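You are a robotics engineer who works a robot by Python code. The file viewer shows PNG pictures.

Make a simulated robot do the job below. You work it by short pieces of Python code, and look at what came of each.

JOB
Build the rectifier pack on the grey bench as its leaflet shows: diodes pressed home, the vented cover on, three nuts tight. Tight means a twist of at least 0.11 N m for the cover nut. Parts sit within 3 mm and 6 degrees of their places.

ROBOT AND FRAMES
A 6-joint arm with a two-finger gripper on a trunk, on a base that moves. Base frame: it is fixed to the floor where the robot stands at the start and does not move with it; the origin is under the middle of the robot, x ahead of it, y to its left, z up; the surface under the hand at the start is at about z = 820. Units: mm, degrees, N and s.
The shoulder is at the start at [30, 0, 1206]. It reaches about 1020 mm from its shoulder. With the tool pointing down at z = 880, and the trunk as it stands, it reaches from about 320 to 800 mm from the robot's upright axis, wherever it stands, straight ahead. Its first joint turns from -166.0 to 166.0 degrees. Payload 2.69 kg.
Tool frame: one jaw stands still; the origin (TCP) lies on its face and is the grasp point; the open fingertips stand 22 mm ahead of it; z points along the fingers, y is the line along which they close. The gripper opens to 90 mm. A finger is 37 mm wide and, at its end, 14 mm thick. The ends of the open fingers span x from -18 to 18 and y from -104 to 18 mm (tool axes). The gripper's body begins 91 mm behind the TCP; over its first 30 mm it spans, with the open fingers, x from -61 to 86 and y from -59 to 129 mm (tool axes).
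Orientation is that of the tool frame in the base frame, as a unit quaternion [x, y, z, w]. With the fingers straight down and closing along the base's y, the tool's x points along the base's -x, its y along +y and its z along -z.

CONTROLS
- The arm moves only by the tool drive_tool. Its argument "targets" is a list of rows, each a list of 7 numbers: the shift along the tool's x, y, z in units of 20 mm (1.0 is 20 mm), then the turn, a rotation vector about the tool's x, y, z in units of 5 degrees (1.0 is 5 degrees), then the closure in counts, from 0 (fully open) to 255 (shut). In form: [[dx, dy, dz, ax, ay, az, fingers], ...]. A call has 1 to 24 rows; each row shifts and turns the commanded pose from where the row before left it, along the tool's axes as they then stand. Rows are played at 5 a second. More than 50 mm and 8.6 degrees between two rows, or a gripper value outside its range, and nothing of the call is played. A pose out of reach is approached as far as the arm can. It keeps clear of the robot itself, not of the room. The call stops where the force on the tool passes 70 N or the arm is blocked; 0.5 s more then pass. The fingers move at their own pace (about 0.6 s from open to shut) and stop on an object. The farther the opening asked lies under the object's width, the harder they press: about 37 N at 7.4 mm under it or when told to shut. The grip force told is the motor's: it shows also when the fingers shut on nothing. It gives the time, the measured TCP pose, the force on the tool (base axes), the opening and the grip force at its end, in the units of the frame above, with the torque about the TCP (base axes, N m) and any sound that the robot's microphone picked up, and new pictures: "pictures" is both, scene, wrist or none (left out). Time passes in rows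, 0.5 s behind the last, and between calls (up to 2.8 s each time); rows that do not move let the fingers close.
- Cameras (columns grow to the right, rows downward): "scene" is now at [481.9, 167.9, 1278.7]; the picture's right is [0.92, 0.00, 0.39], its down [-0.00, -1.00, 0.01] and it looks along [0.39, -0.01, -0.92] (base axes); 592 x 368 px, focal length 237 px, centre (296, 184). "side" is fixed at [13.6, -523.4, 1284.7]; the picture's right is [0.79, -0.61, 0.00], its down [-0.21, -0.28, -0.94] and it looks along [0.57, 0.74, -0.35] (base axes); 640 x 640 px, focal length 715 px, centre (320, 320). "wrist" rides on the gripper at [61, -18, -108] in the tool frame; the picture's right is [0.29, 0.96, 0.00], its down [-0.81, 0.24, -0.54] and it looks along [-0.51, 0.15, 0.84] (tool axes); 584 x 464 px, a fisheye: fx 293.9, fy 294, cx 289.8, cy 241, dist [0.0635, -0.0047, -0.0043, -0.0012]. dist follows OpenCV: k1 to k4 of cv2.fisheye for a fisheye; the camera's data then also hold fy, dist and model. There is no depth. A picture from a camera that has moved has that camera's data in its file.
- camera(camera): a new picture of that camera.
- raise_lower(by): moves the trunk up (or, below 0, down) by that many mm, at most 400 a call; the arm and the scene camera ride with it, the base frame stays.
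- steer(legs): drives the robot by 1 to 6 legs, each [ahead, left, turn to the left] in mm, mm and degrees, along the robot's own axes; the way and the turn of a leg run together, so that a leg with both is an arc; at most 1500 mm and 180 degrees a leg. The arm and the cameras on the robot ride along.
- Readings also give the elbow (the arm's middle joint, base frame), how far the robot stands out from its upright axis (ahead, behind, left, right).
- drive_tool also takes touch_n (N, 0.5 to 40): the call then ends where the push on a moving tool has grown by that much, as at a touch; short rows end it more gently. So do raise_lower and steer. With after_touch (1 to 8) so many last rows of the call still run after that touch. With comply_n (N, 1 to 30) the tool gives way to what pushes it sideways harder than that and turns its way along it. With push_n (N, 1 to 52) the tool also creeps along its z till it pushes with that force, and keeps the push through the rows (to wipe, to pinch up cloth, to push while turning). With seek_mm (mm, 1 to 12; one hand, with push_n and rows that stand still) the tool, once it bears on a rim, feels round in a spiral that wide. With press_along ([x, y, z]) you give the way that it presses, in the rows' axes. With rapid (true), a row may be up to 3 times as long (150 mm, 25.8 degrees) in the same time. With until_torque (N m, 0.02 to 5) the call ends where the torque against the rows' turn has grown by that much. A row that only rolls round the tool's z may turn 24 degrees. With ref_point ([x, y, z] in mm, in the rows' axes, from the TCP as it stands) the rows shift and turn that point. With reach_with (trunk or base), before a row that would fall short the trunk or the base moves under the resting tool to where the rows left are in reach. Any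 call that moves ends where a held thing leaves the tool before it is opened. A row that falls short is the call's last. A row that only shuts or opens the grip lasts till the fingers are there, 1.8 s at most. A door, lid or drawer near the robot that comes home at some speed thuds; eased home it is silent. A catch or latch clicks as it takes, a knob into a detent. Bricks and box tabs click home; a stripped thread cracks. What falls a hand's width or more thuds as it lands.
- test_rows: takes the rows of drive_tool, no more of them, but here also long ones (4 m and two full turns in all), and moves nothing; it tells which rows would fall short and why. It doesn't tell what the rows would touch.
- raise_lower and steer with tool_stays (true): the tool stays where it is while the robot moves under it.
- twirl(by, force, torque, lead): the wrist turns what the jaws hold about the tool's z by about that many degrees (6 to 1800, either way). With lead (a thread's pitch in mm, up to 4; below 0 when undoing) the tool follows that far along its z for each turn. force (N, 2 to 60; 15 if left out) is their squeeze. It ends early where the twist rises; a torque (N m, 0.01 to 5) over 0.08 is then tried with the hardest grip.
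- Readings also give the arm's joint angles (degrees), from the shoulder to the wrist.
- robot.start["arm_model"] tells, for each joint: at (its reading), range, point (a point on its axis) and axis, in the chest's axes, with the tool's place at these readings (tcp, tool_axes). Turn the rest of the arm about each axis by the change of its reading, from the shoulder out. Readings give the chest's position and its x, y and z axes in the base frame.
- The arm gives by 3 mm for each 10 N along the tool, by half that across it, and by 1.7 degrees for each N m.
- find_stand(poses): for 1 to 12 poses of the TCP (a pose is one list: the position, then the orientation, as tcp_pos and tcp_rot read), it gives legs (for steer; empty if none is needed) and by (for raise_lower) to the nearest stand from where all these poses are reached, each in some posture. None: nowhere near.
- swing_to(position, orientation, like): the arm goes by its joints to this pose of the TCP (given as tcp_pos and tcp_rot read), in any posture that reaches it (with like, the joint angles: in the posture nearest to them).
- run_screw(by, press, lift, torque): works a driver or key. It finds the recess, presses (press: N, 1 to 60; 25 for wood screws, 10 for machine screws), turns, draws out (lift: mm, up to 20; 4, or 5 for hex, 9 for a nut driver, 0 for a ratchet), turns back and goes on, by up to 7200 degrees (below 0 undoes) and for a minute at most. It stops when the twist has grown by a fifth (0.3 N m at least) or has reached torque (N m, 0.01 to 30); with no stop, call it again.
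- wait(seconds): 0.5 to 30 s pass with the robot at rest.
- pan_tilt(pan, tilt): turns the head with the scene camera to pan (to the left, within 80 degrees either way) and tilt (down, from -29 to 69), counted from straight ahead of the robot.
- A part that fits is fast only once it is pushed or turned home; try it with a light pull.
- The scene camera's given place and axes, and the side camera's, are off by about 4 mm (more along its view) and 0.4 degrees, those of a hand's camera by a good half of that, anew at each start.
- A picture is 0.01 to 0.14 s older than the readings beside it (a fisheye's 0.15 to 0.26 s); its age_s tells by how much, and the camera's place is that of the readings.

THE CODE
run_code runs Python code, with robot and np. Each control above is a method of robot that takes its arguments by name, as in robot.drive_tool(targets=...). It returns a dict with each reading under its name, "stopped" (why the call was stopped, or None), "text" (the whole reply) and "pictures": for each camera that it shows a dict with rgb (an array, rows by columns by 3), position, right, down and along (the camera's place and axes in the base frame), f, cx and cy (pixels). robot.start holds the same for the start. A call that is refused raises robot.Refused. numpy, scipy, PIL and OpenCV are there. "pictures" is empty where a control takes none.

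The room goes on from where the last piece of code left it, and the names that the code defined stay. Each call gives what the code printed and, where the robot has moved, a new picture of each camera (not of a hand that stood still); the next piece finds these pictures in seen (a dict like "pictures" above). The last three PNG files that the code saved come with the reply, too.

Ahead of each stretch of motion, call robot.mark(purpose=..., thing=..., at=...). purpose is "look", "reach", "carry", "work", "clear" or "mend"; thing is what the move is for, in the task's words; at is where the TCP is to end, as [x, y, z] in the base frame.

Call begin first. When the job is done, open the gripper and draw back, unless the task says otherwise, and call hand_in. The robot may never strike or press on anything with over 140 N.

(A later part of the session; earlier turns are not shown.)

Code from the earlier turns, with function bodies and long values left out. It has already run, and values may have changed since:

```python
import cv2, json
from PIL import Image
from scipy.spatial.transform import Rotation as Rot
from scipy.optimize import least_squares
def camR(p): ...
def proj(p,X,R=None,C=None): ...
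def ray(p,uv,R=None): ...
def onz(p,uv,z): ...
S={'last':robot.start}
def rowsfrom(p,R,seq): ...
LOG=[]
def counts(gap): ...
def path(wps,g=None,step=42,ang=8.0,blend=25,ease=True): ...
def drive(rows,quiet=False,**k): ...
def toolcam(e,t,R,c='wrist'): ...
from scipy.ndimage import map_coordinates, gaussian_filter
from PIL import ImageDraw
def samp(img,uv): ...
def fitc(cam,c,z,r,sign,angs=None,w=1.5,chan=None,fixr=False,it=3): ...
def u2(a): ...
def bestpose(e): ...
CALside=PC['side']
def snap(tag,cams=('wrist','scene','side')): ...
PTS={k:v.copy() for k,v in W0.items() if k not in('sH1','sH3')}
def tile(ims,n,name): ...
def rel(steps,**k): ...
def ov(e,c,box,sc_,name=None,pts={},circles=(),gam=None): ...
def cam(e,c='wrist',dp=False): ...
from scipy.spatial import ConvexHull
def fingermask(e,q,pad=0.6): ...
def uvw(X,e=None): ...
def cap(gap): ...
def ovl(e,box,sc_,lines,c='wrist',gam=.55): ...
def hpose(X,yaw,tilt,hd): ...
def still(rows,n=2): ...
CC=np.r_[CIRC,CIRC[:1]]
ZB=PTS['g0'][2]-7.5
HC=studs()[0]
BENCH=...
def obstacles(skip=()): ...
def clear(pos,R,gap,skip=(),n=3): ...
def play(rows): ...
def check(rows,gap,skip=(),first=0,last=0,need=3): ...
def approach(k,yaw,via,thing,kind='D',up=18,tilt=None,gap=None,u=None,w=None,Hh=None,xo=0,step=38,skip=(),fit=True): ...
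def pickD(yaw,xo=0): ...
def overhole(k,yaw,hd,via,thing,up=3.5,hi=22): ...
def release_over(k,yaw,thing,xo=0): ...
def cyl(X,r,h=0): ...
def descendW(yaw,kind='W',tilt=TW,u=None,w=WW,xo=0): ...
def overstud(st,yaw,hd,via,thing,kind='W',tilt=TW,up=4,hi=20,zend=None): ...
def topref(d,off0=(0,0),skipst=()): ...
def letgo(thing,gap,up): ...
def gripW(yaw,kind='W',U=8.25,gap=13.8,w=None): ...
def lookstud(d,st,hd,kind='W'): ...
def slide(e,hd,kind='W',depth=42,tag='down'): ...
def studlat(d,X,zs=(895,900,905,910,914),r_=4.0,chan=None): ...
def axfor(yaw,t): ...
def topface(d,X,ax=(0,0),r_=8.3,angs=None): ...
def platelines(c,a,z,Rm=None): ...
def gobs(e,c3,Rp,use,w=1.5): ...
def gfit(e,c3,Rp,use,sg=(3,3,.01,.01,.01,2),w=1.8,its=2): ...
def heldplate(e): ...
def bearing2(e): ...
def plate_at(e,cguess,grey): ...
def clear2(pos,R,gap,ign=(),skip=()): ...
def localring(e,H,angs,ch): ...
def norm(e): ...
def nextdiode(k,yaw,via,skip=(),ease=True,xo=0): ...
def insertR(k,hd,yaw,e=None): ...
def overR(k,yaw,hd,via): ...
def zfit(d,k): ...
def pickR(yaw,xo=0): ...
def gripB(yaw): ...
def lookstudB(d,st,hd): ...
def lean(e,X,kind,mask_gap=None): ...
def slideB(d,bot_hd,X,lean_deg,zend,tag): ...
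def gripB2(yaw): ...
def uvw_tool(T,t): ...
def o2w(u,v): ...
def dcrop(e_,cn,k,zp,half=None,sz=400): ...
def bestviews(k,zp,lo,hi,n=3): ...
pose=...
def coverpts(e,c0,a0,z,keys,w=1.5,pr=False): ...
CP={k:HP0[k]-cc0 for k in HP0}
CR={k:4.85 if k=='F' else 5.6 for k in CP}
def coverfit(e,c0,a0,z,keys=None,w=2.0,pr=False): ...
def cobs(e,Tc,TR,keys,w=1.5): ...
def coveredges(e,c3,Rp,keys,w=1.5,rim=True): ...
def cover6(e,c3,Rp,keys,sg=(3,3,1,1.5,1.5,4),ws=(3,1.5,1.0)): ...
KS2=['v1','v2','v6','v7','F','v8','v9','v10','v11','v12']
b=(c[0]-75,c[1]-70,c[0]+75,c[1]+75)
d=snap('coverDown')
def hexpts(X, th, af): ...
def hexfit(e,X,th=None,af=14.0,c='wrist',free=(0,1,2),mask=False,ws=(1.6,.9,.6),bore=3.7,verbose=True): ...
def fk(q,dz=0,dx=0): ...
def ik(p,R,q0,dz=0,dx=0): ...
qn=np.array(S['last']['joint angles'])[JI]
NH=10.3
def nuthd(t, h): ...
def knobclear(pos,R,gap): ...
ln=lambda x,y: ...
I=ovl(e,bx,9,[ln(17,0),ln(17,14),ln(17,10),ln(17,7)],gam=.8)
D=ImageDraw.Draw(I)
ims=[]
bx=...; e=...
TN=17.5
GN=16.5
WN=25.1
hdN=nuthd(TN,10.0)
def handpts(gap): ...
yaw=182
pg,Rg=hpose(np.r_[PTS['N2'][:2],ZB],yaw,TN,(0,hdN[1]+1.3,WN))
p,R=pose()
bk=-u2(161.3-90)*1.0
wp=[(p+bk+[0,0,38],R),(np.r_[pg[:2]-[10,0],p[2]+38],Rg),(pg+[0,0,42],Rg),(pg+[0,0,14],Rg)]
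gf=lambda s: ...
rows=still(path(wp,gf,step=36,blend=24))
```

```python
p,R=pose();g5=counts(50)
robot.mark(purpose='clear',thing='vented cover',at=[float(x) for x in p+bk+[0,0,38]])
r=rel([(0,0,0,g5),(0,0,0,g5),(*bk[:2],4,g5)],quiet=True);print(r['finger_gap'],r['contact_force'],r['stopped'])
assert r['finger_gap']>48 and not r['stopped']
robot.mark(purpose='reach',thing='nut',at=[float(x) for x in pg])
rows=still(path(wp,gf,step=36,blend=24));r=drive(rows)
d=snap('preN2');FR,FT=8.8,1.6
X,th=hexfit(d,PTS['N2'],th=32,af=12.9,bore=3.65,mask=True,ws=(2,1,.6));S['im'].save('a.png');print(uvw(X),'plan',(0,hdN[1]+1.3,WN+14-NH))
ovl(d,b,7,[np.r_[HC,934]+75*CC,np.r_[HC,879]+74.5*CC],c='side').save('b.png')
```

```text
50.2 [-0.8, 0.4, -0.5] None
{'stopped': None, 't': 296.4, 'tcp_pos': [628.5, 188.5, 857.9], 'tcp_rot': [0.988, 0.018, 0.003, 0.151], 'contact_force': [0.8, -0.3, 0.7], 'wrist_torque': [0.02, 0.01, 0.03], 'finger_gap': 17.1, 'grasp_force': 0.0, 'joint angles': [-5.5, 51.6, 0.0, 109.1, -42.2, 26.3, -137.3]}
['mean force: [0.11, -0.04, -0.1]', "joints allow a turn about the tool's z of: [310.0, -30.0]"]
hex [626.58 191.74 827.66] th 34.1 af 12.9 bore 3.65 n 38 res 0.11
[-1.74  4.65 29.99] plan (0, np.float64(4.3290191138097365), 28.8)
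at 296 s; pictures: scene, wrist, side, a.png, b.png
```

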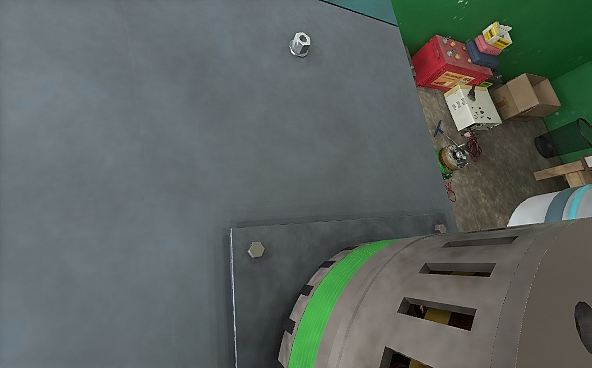

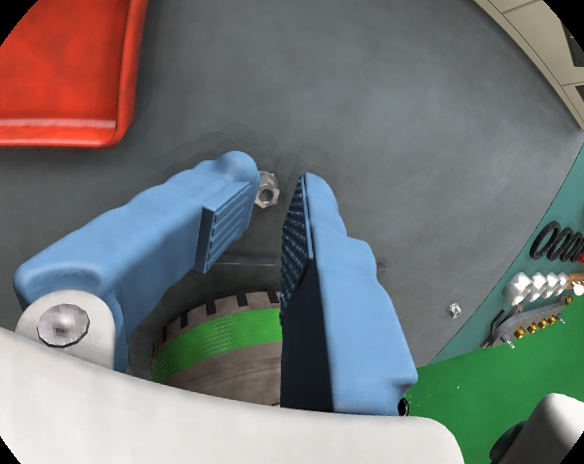

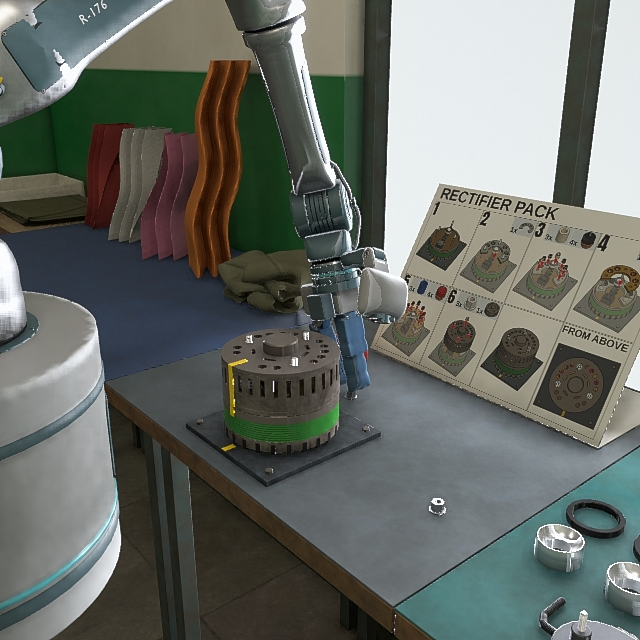

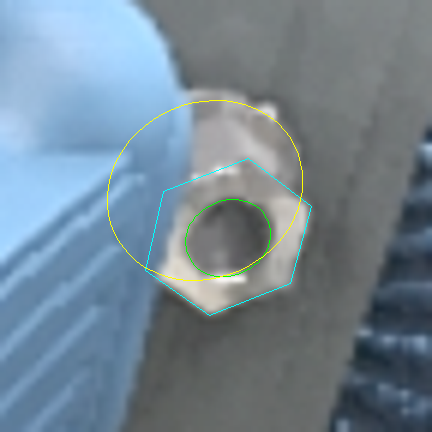

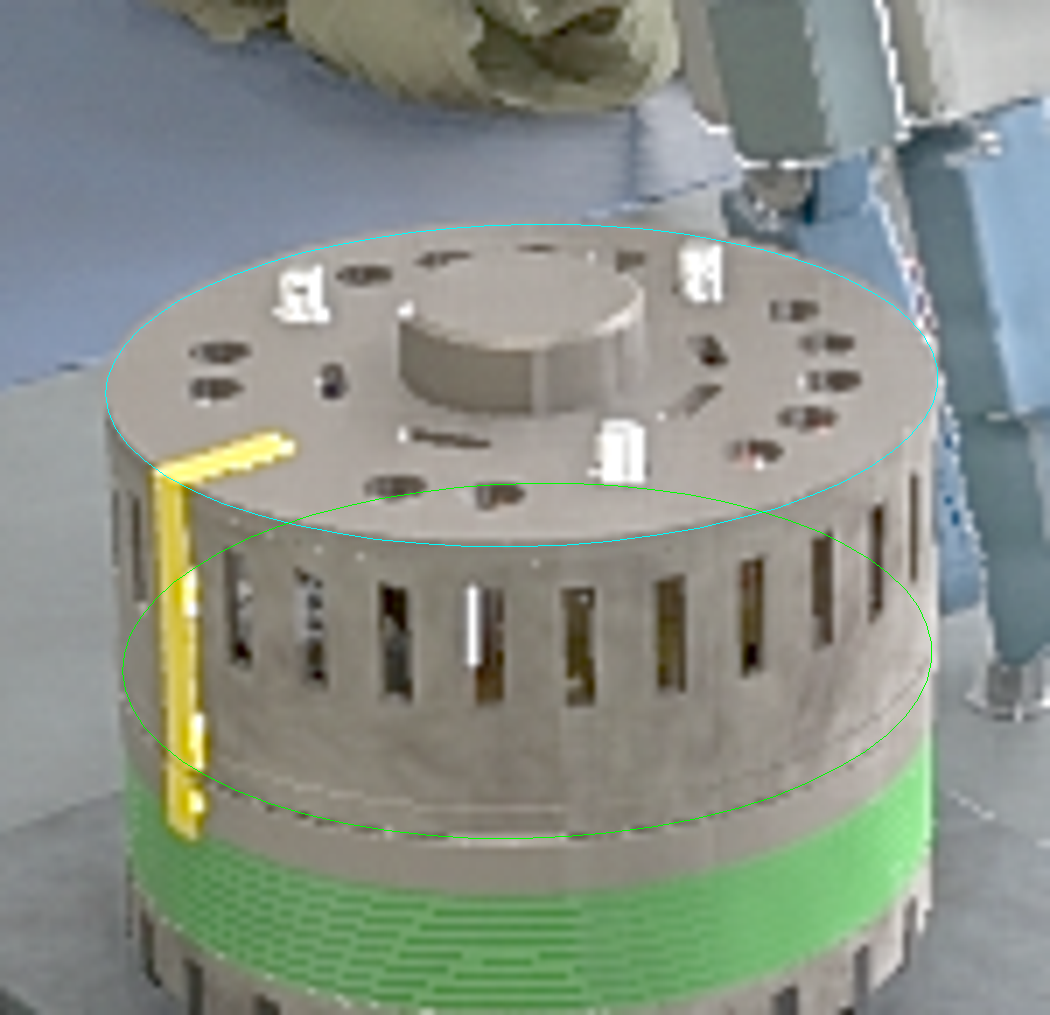

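```python
def descendN(X,yaw,th):
    pg,Rg=hpose(np.r_[X[:2],ZB],yaw,TN,(0,hdN[1]+1.2,WN));p,R=pose();g=S['g'];back=-u2(yaw-90)
    r=drive(rowsfrom(p,R,[(pg+[0,0,10]+0.4*back,Rg,g),(pg+[0,0,6.5]+0.3*back,Rg,g)]+[(pg+[0,0,z],Rg,g) for z in (4,2.5,1,-0.5,-2,-3.5)]),touch_n=2.5,quiet=True)
    print(r['stopped'] and r['stopped'][:20],r['contact_force'],r['wrist_torque'],'dz',pose()[0][2]-pg[2])
    d=snap('at');X,th=hexfit(d,np.r_[X[:2],ZB+NH],th=th,af=12.9,bore=3.65,mask=True,ws=(1.6,1,.6));print('before closing',uvw(X));S['im'].save('a.png');return d,X,th
d,X,th=descendN(X,182.5,32.5)
```

```text
stopped in row 8: th [0.3, -0.2, -0.3] [0.0, 0.0, -0.04] dz -1.3805343870482147
hex [626.68 192.56 827.58] th 34.4 af 12.9 bore 3.65 n 51 res 0.11
before closing [ 0.09  4.46 13.99]
at 299 s; pictures: scene, wrist, side, a.png
```

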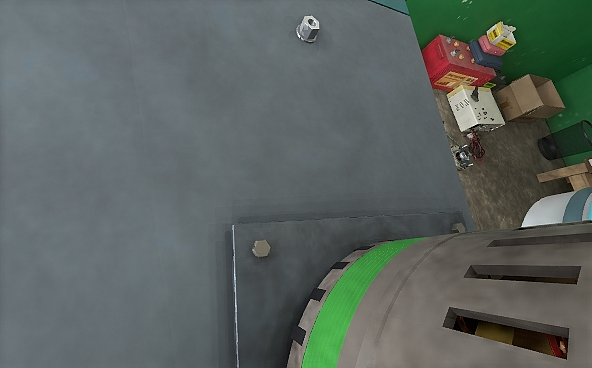

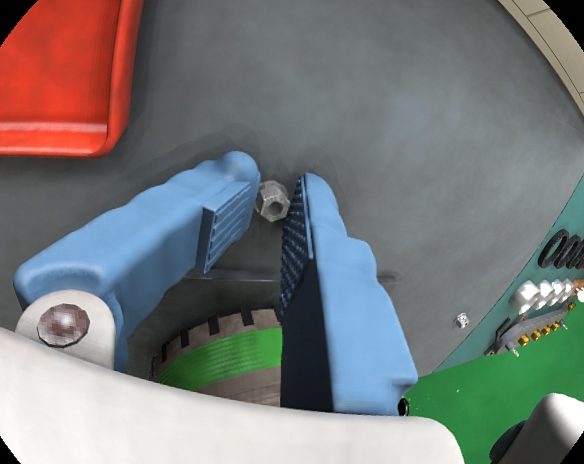

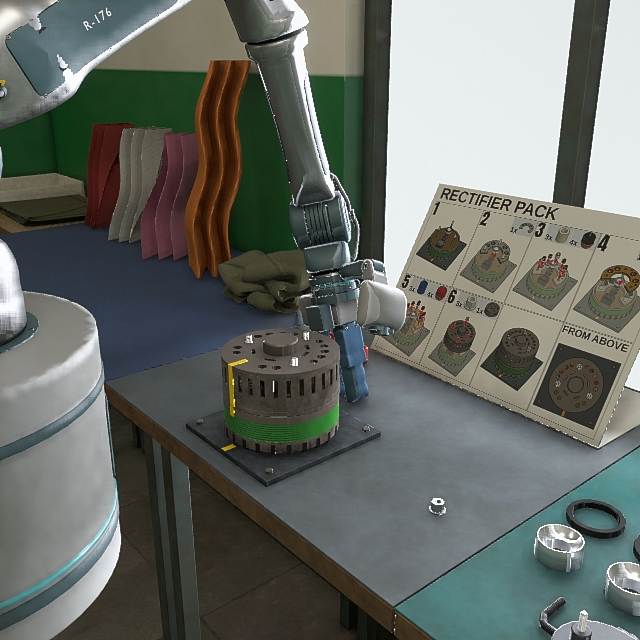

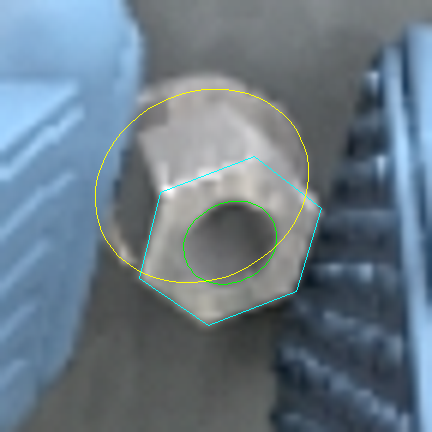

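```python
def closeN(yaw,du,gap,dz=-0.7):
    out=u2(yaw-90);g=counts(gap)
    r=rel([(*(du*out[:2]),dz,S['g'])]+[(0,0,0,g)]*3,quiet=True);print('gap',r['finger_gap'],'grip',r['grasp_force'],r['contact_force'],r['wrist_torque'],r['stopped']);return snap('grip')
d=closeN(182.5,1.0,8.7)
X,th=hexfit(d,X,th=32.5,af=12.9,bore=3.65,mask=True,ws=(1.6,1,.6));print(uvw(X));S['im'].resize((864,864),Image.BICUBIC).save('a.png')
```

```text
gap 13.5 grip 23.1 [0.2, 0.5, 1.1] [-0.03, 0.01, 0.04] None
hex [626.53 191.64 827.58] th 32.5 af 12.9 bore 3.65 n 45 res 0.1
[-0.19  3.44 13.79]
at 300 s; pictures: scene, wrist, side, a.png
```

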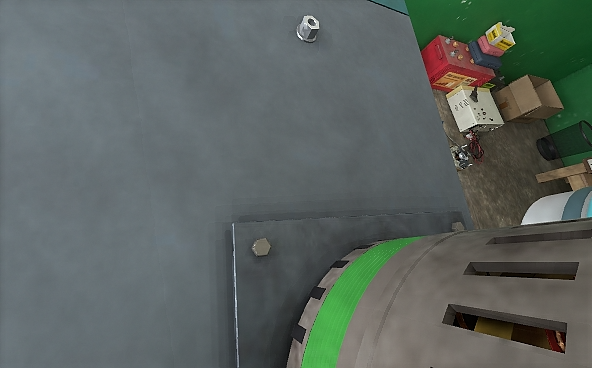

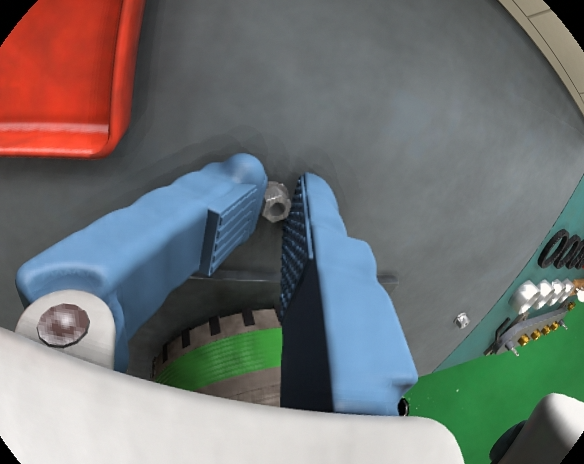

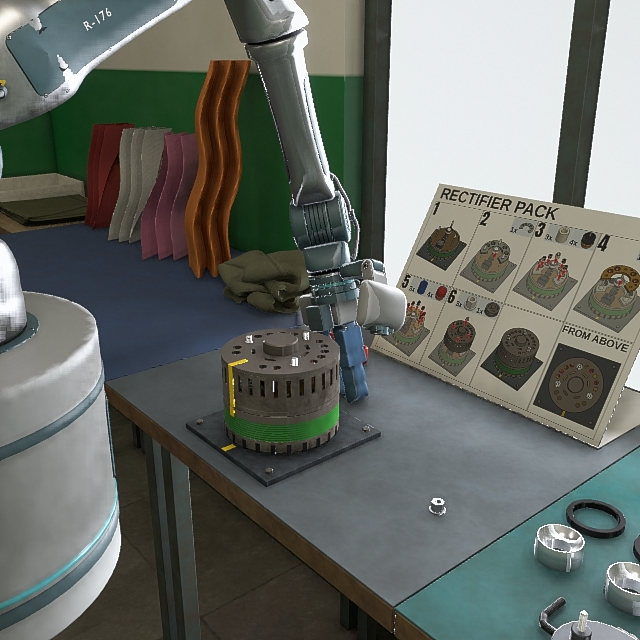

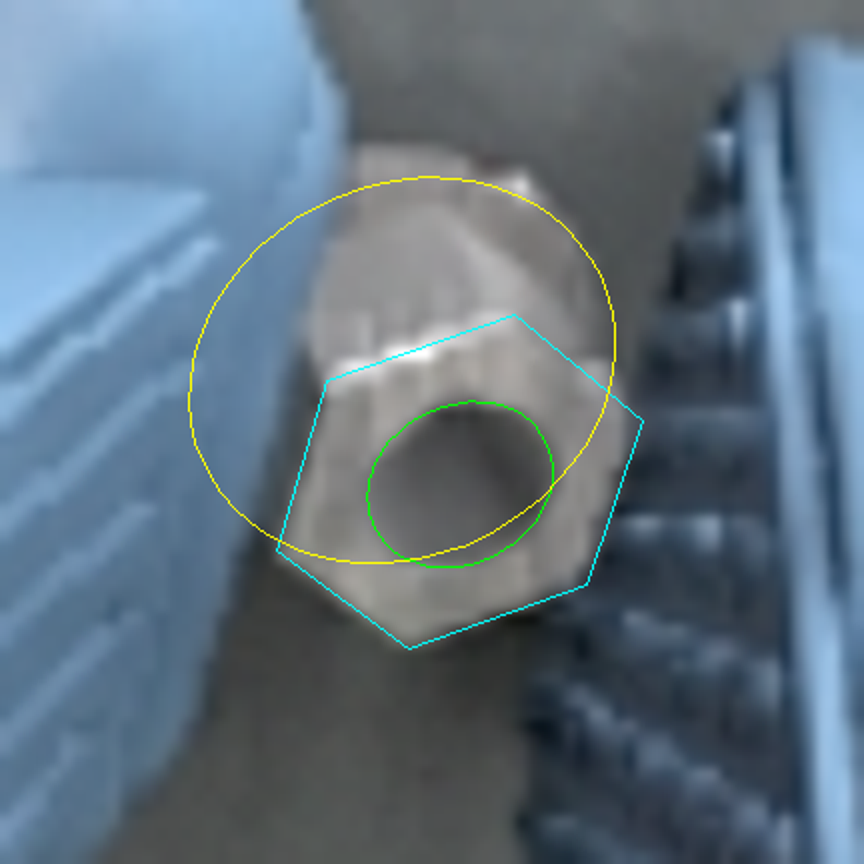

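```python
hd=uvw(X);Tn=bestpose(d)[1].inv().apply(X-bestpose(d)[0]);Rn=bestpose(d)[1].inv();dG=d;print(hd,Tn,'up in tool',Rn.apply([0,0,1]))
del BENCH['N2']
def overN(st,yaw,hd,via,up=22):
    pg,Rg=hpose(PTS[st]+[0,0,NH+up],yaw,TN,hd)
    rows=still(path(via(pg,Rg)+[(pg,Rg)],S['g'],step=36,blend=22));check(rows,13.5,need=3)
    robot.mark(purpose='carry',thing='nut',at=[float(x) for x in pg-[0,0,up]])
    r=drive(rows,quiet=True);print(r['stopped'],r['finger_gap'],r['grasp_force'],r['joint angles']);return snap('over'+st)
p,R=pose()
d=overN('SF',205,hd,lambda pg,Rg:[(p+[0,0,60],R),(np.r_[p[:2]-[5,0],pg[2]+8],Rg),(pg+[12,0,8],Rg)])
p_,R_=bestpose(d);X,th=hexfit(d,p_+R_.apply(Tn),th=205-90,af=12.9,bore=3.65,mask=True,ws=(1.6,1,.6));print(uvw(X))
cc=proj(cam(d),X-[0,0,16])[0].astype(int);bx=(cc[0]-45,cc[1]-45,cc[0]+45,cc[1]+45)
tile([ovl(d,bx,8,[],gam=.7),ovl(d,bx,8,[hexpts(X,th,12.9),X+8.8*CC-[0,0,NH],PTS['SF']+3*CC,PTS['SF']+4.85*CC-[0,0,8.7]],gam=.7)],2,'a.png')
```

```text
[-0.19  3.44 13.79] [-0.17 -7.4  12.13] up in tool [-0.    0.3  -0.95]
rows 10 least clearance (9.8, 'tray11', 0) every row is in reach
None 13.5 23.0 [-4.7, 26.4, 0.0, 133.1, -50.9, 21.4, -152.3]
hex [536.09 180.04 973.72] th 56.0 af 12.9 bore 3.65 n 44 res 0.14
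[ 0.02  3.63 13.81]
at 302 s; pictures: scene, wrist, side, a.png
```

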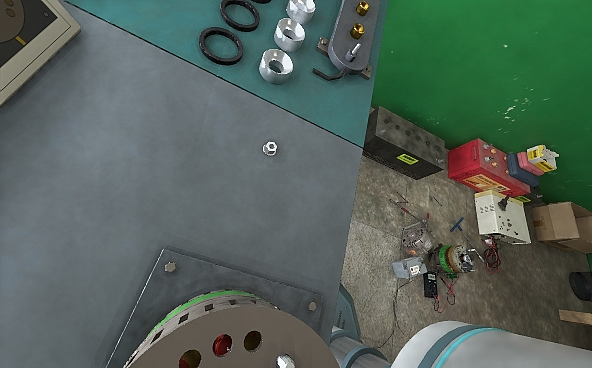

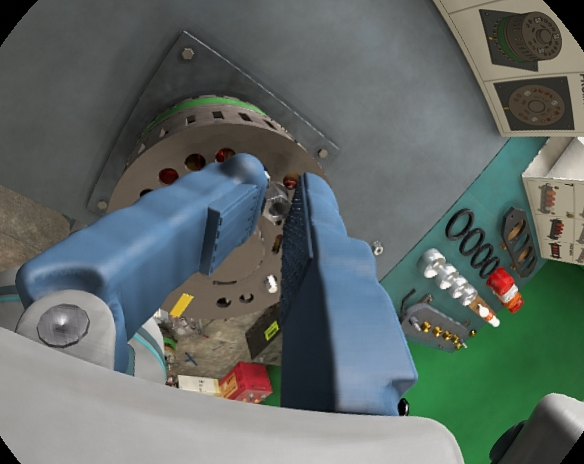

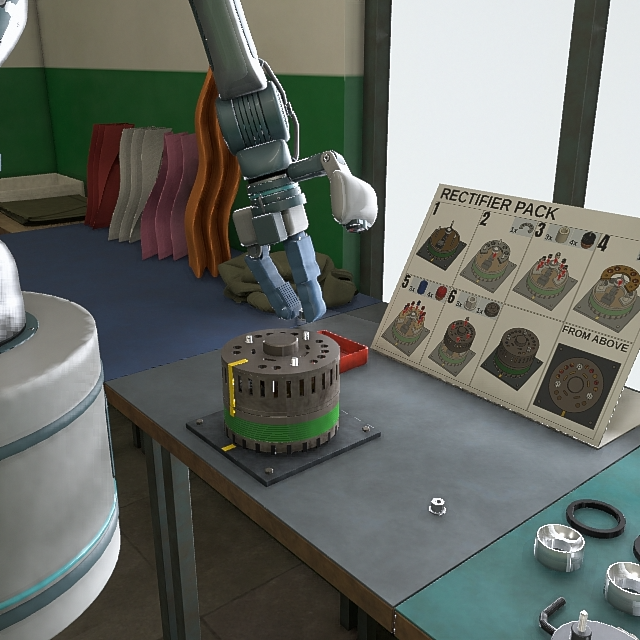

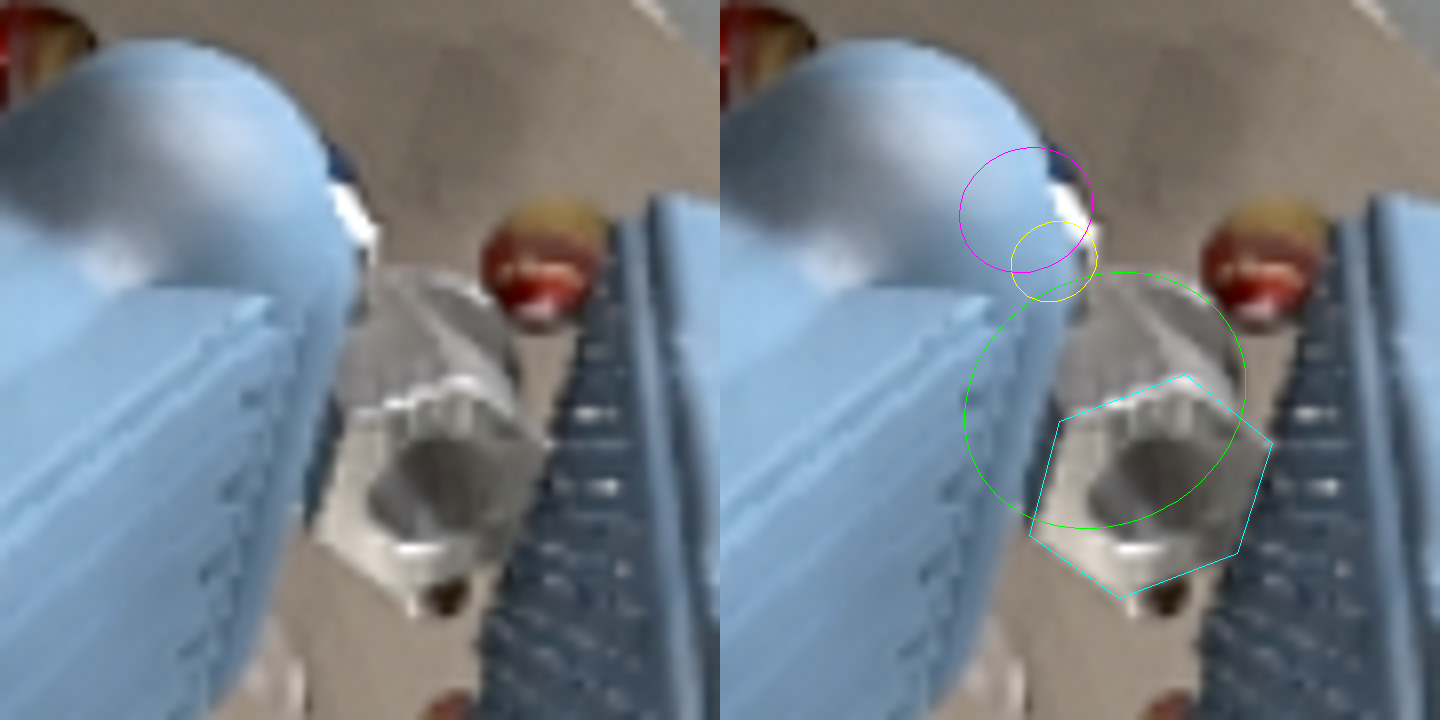

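```python
c3,Rp=cover6(LOG[130],np.array([488.46,168.,934.12]),Rot.from_euler('z',94.46,degrees=True),KS2);C3,RP=c3.copy(),Rp
q=cam(d);I=ov(d,'wrist',(90,90,350,330),4.5,gam=.7,circles=[(C3+RP.apply(np.r_[CP[k],0]),CR[k],'lime') for k in CP]+[(C3,75,'cyan'),(C3+[0,0,12],22.2,'yellow')]+[(PTS[k],3,'magenta') for k in('SF','SR','SL')]);I.save('a.png')
ov(d,'scene',(100,260,360,368),5,name='b.png',gam=.7,circles=[(C3+RP.apply(np.r_[CP[k],0]),CR[k],'lime') for k in CP]+[(C3,75,'cyan')]+[(PTS[k],3,'magenta') for k in('SR',)])
```

```text
cover [488.46 168.   934.12] yaw 94.47 lean [ 0.09 -0.09] n 529 res 0.13
at 302 s; pictures: a.png, b.png
```

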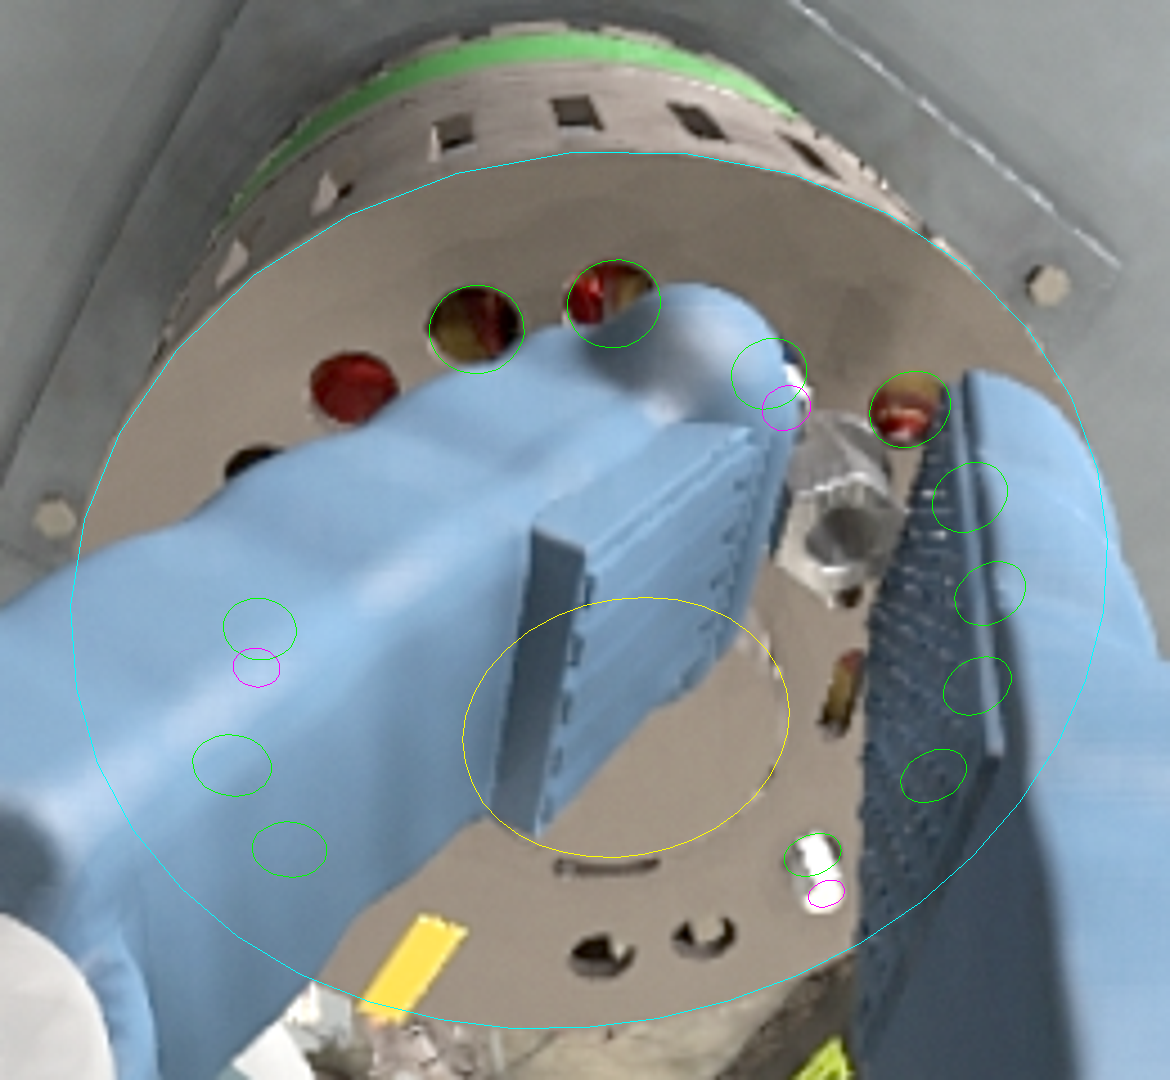

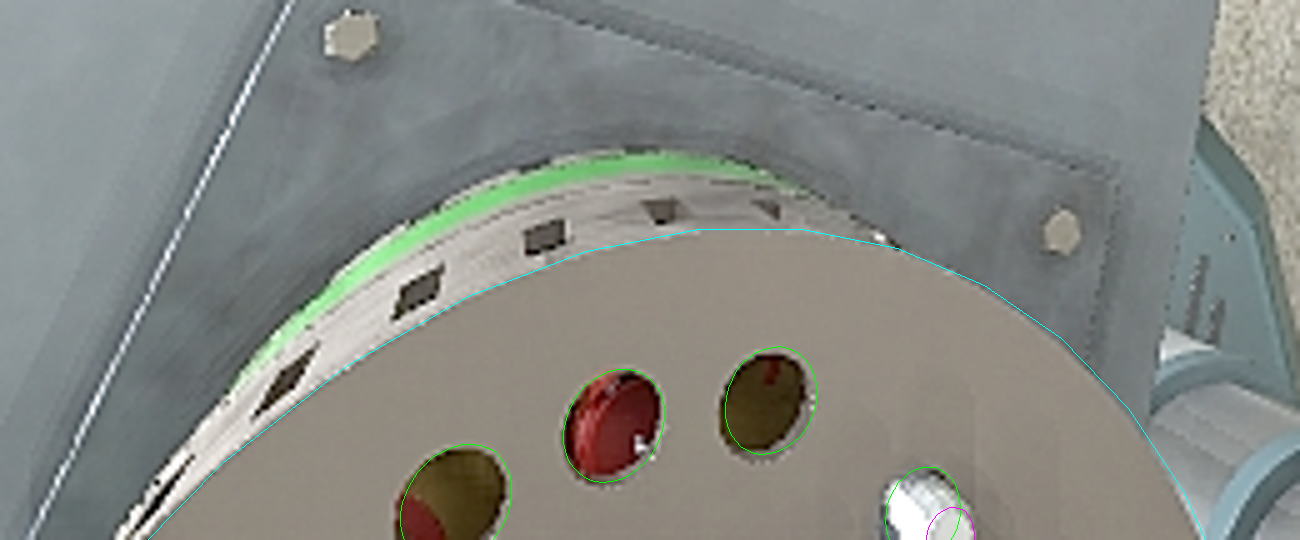

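```python
from scipy.ndimage import binary_dilation
def nutmodel(X): return np.r_[X+7.5*CC,X+8.8*CC-[0,0,NH],X+8.8*CC-[0,0,NH-1.7]]
def cedges(e,c3,Rp,keys,w,hide=(),c='wrist'):
    q=cam(e,c);img=q['rgb'].astype(float);H,W=img.shape[:2];m=np.zeros((H,W),np.uint8)
    if c=='wrist':
        gi=gaussian_filter(img,(1,1,0));m=((gi[...,2]-gi[...,0])>0.14*gi[...,2]+3).astype(np.uint8)|fingermask(e,q,1.0);yy,xx=np.mgrid[:H,:W];m|=(yy>325+xx*.2).astype(np.uint8)
    for P in hide:
        U=proj(q,P)
        if np.abs(U).max()<3000:cv2.fillConvexPoly(m,np.round(U[ConvexHull(U).vertices]-.5).astype(np.int32),1)
    m=binary_dilation(m,iterations=2);E=[];ts=np.arange(-w,w+.01,.05)
    for k,cc,r_,A in [(k,CP[k],CR[k],np.arange(0,360,8)) for k in keys]+[('rim',np.zeros(2),75.25,np.arange(0,360,3))]:
        N=np.array([u2(a) for a in A]);P=c3+Rp.apply((np.r_[cc,0]+(r_+ts[None,:,None])*N[:,None]).reshape(-1,3));U=proj(q,P)
        front=((P-q['position'])@np.array(q['along'])).reshape(len(A),-1).min(1)>15
        V=samp(img,np.clip(U,0,[W-1,H-1])).reshape(len(A),len(ts),3);G=np.linalg.norm(np.gradient(gaussian_filter(V,(0,4,0),mode='nearest'),axis=1),axis=2);j=G.argmax(1);U=U.reshape(len(A),len(ts),2)[np.arange(len(A)),j];ui=U.astype(int)
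        ok=front&(j>1)&(j<len(ts)-2)&(G.max(1)>0.4)&(U[:,0]>3)&(U[:,1]>3)&(U[:,0]<W-3)&(U[:,1]<H-3)&~m[np.clip(ui[:,1],0,H-1),np.clip(ui[:,0],0,W-1)]
        for u in U[ok]:E.append((k,cc,r_,ray(q,u),np.array(q['position']),u,c))
    return E
def locate(e,hide=(),cams=('wrist',),sg=(2,2,1.5,.25,.25,.4),ws=(2.5,1.3,.9),verbose=True):
    """cover pose as this picture's camera pose sees it"""
    keys=[k for k in CP if k[0]=='v'];x=np.zeros(6);sg=np.array(sg,float)
    for w in ws:
        E=sum([cedges(e,C3+x[:3],Rot.from_rotvec(np.radians(x[3:]))*RP,keys,w,hide,c) for c in cams],[]);D_=np.array([t[3] for t in E]);Cc=np.array([t[1] for t in E]);rr=np.array([t[2] for t in E]);C=np.array([t[4] for t in E])
        def f(v):
            Rr=Rot.from_rotvec(np.radians(v[3:]))*RP;o_=Rr.inv().apply(C-C3-v[:3]);dd=Rr.inv().apply(D_);P=o_[:,:2]+dd[:,:2]*(-o_[:,2]/dd[:,2])[:,None]
            return np.r_[np.linalg.norm(P-Cc,axis=1)-rr,0.35*v/sg]
        o=least_squares(f,x,loss='cauchy',f_scale=.2*w);x=o.x
    S['E']=E
    if verbose:print('cover seen off by',x.round(2),'n',len(E),'res',round(float(np.median(np.abs(o.fun))),2))
    return C3+x[:3],Rot.from_rotvec(np.radians(x[3:]))*RP
RP=Rot.from_euler('z',94.47,degrees=True)
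c3,Rp=locate(d,[nutmodel(X)])
q=cam(d);ql=toolcam(d,Rp.inv().apply(np.array(q['position'])-c3),Rp.inv()*Rot.from_matrix(camR(q)),'wrist')
for k,u in dict(v5=(353,387),v13=(703,936),v14=(601,956)).items():
    P=onz(ql,np.array(u)/4.5+90,0);print(k,P,np.hypot(*P[:2]),np.degrees(np.arctan2(P[1],P[0])))
print({k:(round(np.hypot(*CP[k]),1),round(np.degrees(np.arctan2(*CP[k][::-1])),1)) for k in CP})
for k in 'FRL':print(k,c3+Rp.apply(np.r_[CP[k],0]),PTS['S'+k])
print('nut',X)
c3b,Rpb=locate(d,[nutmodel(X)],cams=('wrist','scene'));print(c3b+Rpb.apply(np.r_[CP['F'],0]))
# stud tips in the cover's frame, from the picture with the cover down
e=LOG[130];c3e,Rpe=locate(e);qe=cam(e);qe=toolcam(e,Rpe.inv().apply(np.array(qe['position'])-c3e),Rpe.inv()*Rot.from_matrix(camR(qe)),'wrist')
print(fitc(qe,CP['F'],8.65,2.8,0,np.arange(0,360,10),w=.9),CP['F'],fitc(qe,CP['F'],0,4.85,1,np.arange(-150,-30,6),w=.9,fixr=True))
```

```text
cover seen off by [-0.46  0.06 -0.04 -0.21  0.25 -0.05] n 128 res 0.14
v5 [ 51.68 -24.19   0.  ] 57.063967333167625 -25.083275179112864
v13 [-39.72  38.91   0.  ] 55.60402455530173 135.58946528251928
v14 [-25.7   49.44   0.  ] 55.72650513581807 117.4669360480845
{'v1': (np.float64(56.2), np.float64(57.7)), 'v2': (np.float64(56.2), np.float64(39.5)), 'v6': (np.float64(56.2), np.float64(-41.4)), 'v7': (np.float64(56.2), np.float64(-58.4)), 'F': (np.float64(50.2), np.float64(-81.4)), 'v8': (np.float64(56.3), np.float64(-102.3)), 'v9': (np.float64(56.2), np.float64(-120.1)), 'v10': (np.float64(56.1), np.float64(-138.0)), 'v11': (np.float64(56.1), np.float64(-155.5)), 'v12': (np.float64(56.3), np.float64(-174.2)), 'R': (np.float64(49.9), np.float64(160.6)), 'L': (np.float64(49.9), np.float64(14.7))}
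F [536.93 179.41 933.82] [536.92 178.72 942.73]
R [475.11 119.89 934.31] [475.29 119.47 942.71]
L [471.67 215.17 933.98] [472.09 214.76 942.65]
nut [536.09 180.04 973.72]
cover seen off by [0.07 0.27 0.96 0.57 0.32 0.24] n 281 res 0.24
[537.4  179.87 934.93]
cover seen off by [-0.    0.   -0.01  0.06  0.09 -0.  ] n 491 res 0.13
(array([  7.55, -49.07]), np.float64(2.9204021470311567), np.float64(0.04833960699225148), 36) [  7.55 -49.66] (array([  7.55, -49.62]), 4.85, np.float64(0.07766437133208237), 20)
at 302 s; pictures: none, as the robot has not moved
```

```python
CP.update(v5=56.2*u2(-24.3)[:2],v13=56.2*u2(135.6)[:2],v14=56.2*u2(117.5)[:2]);CR.update(v5=5.6,v13=5.6,v14=5.6)
ST={'SF':np.array([7.55,-49.07,8.65])}
def nutstate(e,st,T,hide=True,verbose=True):
    p_,R_=bestpose(e);Xn=p_+R_.apply(T);c3,Rp=locate(e,[nutmodel(Xn)],verbose=verbose);Xs=c3+Rp.apply(ST[st]);return Xn,Xs
Tn=(Tn+R_.inv().apply(X-p_))/2
Xn,Xs=nutstate(d,'SF',Tn);print(Xn,Xs,Xs-Xn)
p,R=pose();sh=np.r_[(Xs-Xn)[:2],0];H0=Xn[2]-NH-Xs[2];g=S['g']
r=drive(rowsfrom(p,R,[(p+sh+[0,0,-H0+z],R,g) for z in (15,10,6,3.5,2,1,0,-1,-2,-3,-4)]),touch_n=2.5)
d=snap('onSF');Xn,Xs=nutstate(d,'SF',Tn);print('stud - nut foot',Xs-Xn+[0,0,NH])
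X,th=hexfit(d,Xn,th=205-90,af=12.9,bore=3.65,mask=True,ws=(1.6,1,.6));print(uvw(X));S['im'].resize((864,864),Image.BICUBIC).save('a.png')
def sidev(e,st,Xn,name='b.png'):
    cc=proj(cam(e,'side'),PTS[st])[0].astype(int);bx=(cc[0]-30,cc[1]-36,cc[0]+30,cc[1]+24);tile([ovl(e,bx,11,[],c='side',gam=.8),ovl(e,bx,11,[Xn+8.8*CC-[0,0,NH],PTS[st]+3*CC],c='side',gam=.8)],2,name)
sidev(d,'SF',Xn)
```

```text
cover seen off by [-0.45 -0.   -0.17 -0.29  0.28 -0.04] n 246 res 0.14
[536.09 179.89 973.72] [536.39 179.35 942.31] [  0.31  -0.53 -31.42]
{'stopped': "stopped in row 11: the force on the tool changed by as much as was asked; the commanded pose now lies on the row's line, as far along as the tool got", 't': 304.6, 'tcp_pos': [536.7, 175.8, 965.5], 'tcp_rot': [0.965, 0.213, 0.035, 0.15], 'contact_force': [-0.7, 1.0, 0.2], 'wrist_torque': [-0.06, -0.01, 0.0], 'finger_gap': 13.2, 'grasp_force': 21.5, 'joint angles': [-4.6, 29.7, 0.0, 133.0, -58.3, 19.5, -144.5]}
["joints allow a turn about the tool's z of: [320.0, -30.0]", "stopped in row 11: the force on the tool changed by as much as was asked; the commanded pose now lies on the row's line, as far along as the tool got"]
cover seen off by [-0.58 -0.59  0.07 -0.14  0.1   0.25] n 160 res 0.15
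stud - nut foot [0.09 0.64 2.01]
hex [536.5  179.03 951.01] th 58.4 af 12.9 bore 3.65 n 35 res 0.1
[ 0.6   3.94 13.81]
at 305 s; pictures: scene, wrist, side, a.png, b.png
```

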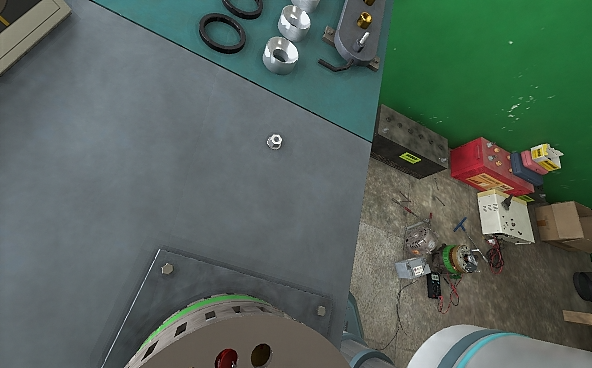

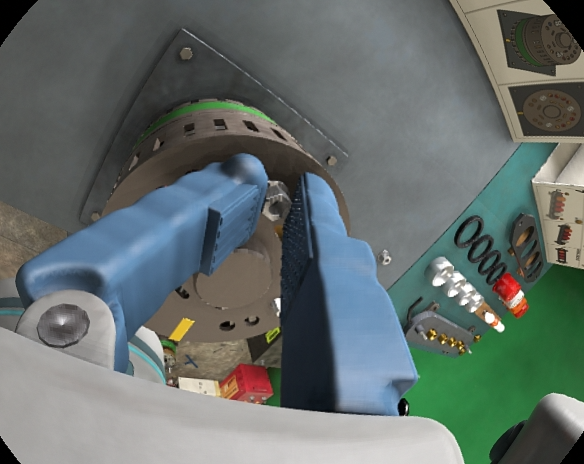

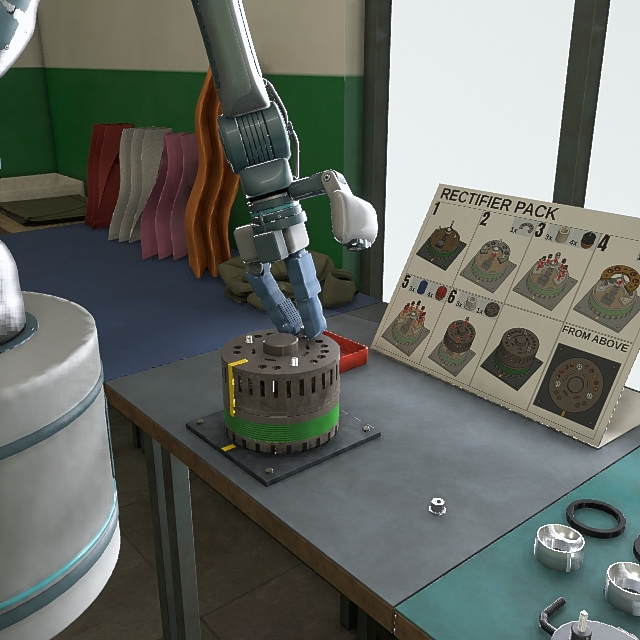

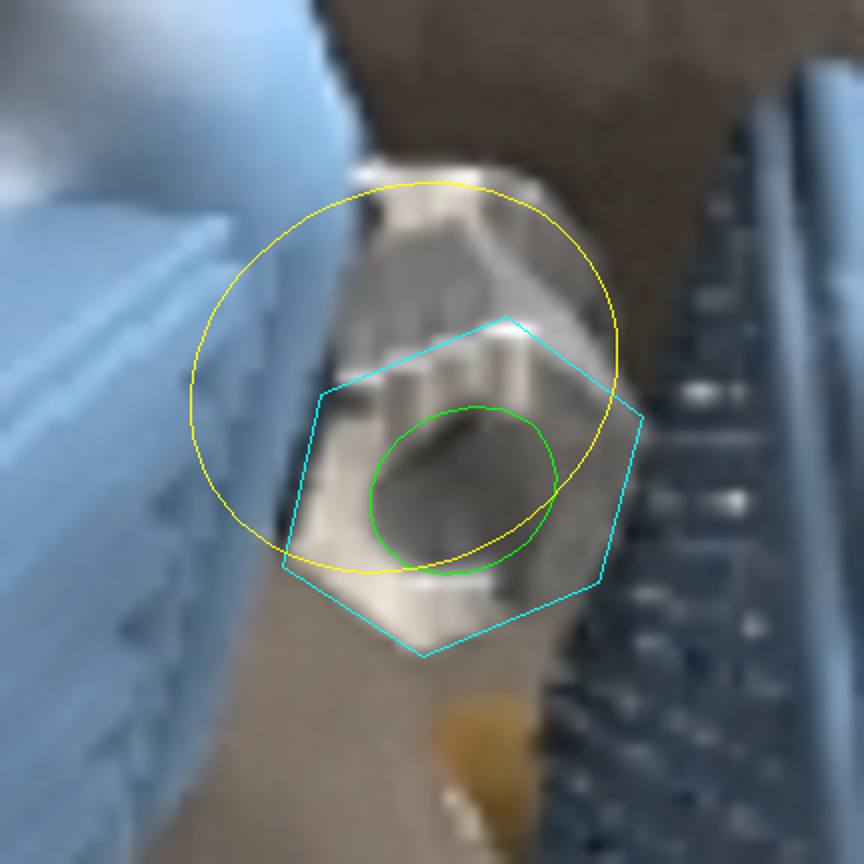

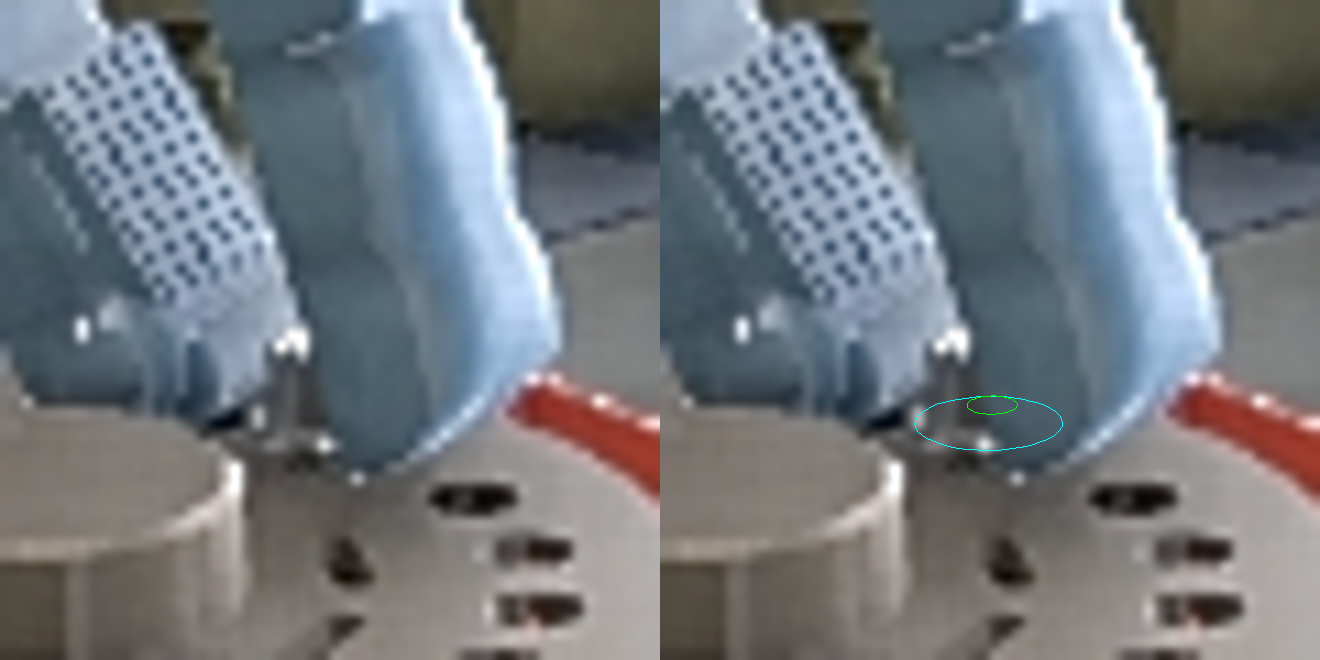

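```python
def nutcrop(e,T=None,up=None,sc_=10):
    bx=(252,172,300,230)
    if T is None:return ovl(e,bx,sc_,[],gam=.8)
    p_,R_=bestpose(e);Xn=p_+R_.apply(T);yw=np.degrees(np.arctan2(*R_.apply([0,-1,0])[1::-1]));return ovl(e,bx,sc_,[hexpts(Xn,yw,12.9),Xn+3.65*CC,Xn+8.8*CC-[0,0,NH]],gam=.8)
tile([nutcrop(e) for e in LOG[-3:]]+[nutcrop(e,Tn) for e in LOG[-3:]],3,'a.png');print([e['tag'] for e in LOG[-3:]])
```

```text
['grip', 'overSF', 'onSF']
at 305 s; pictures: a.png
```

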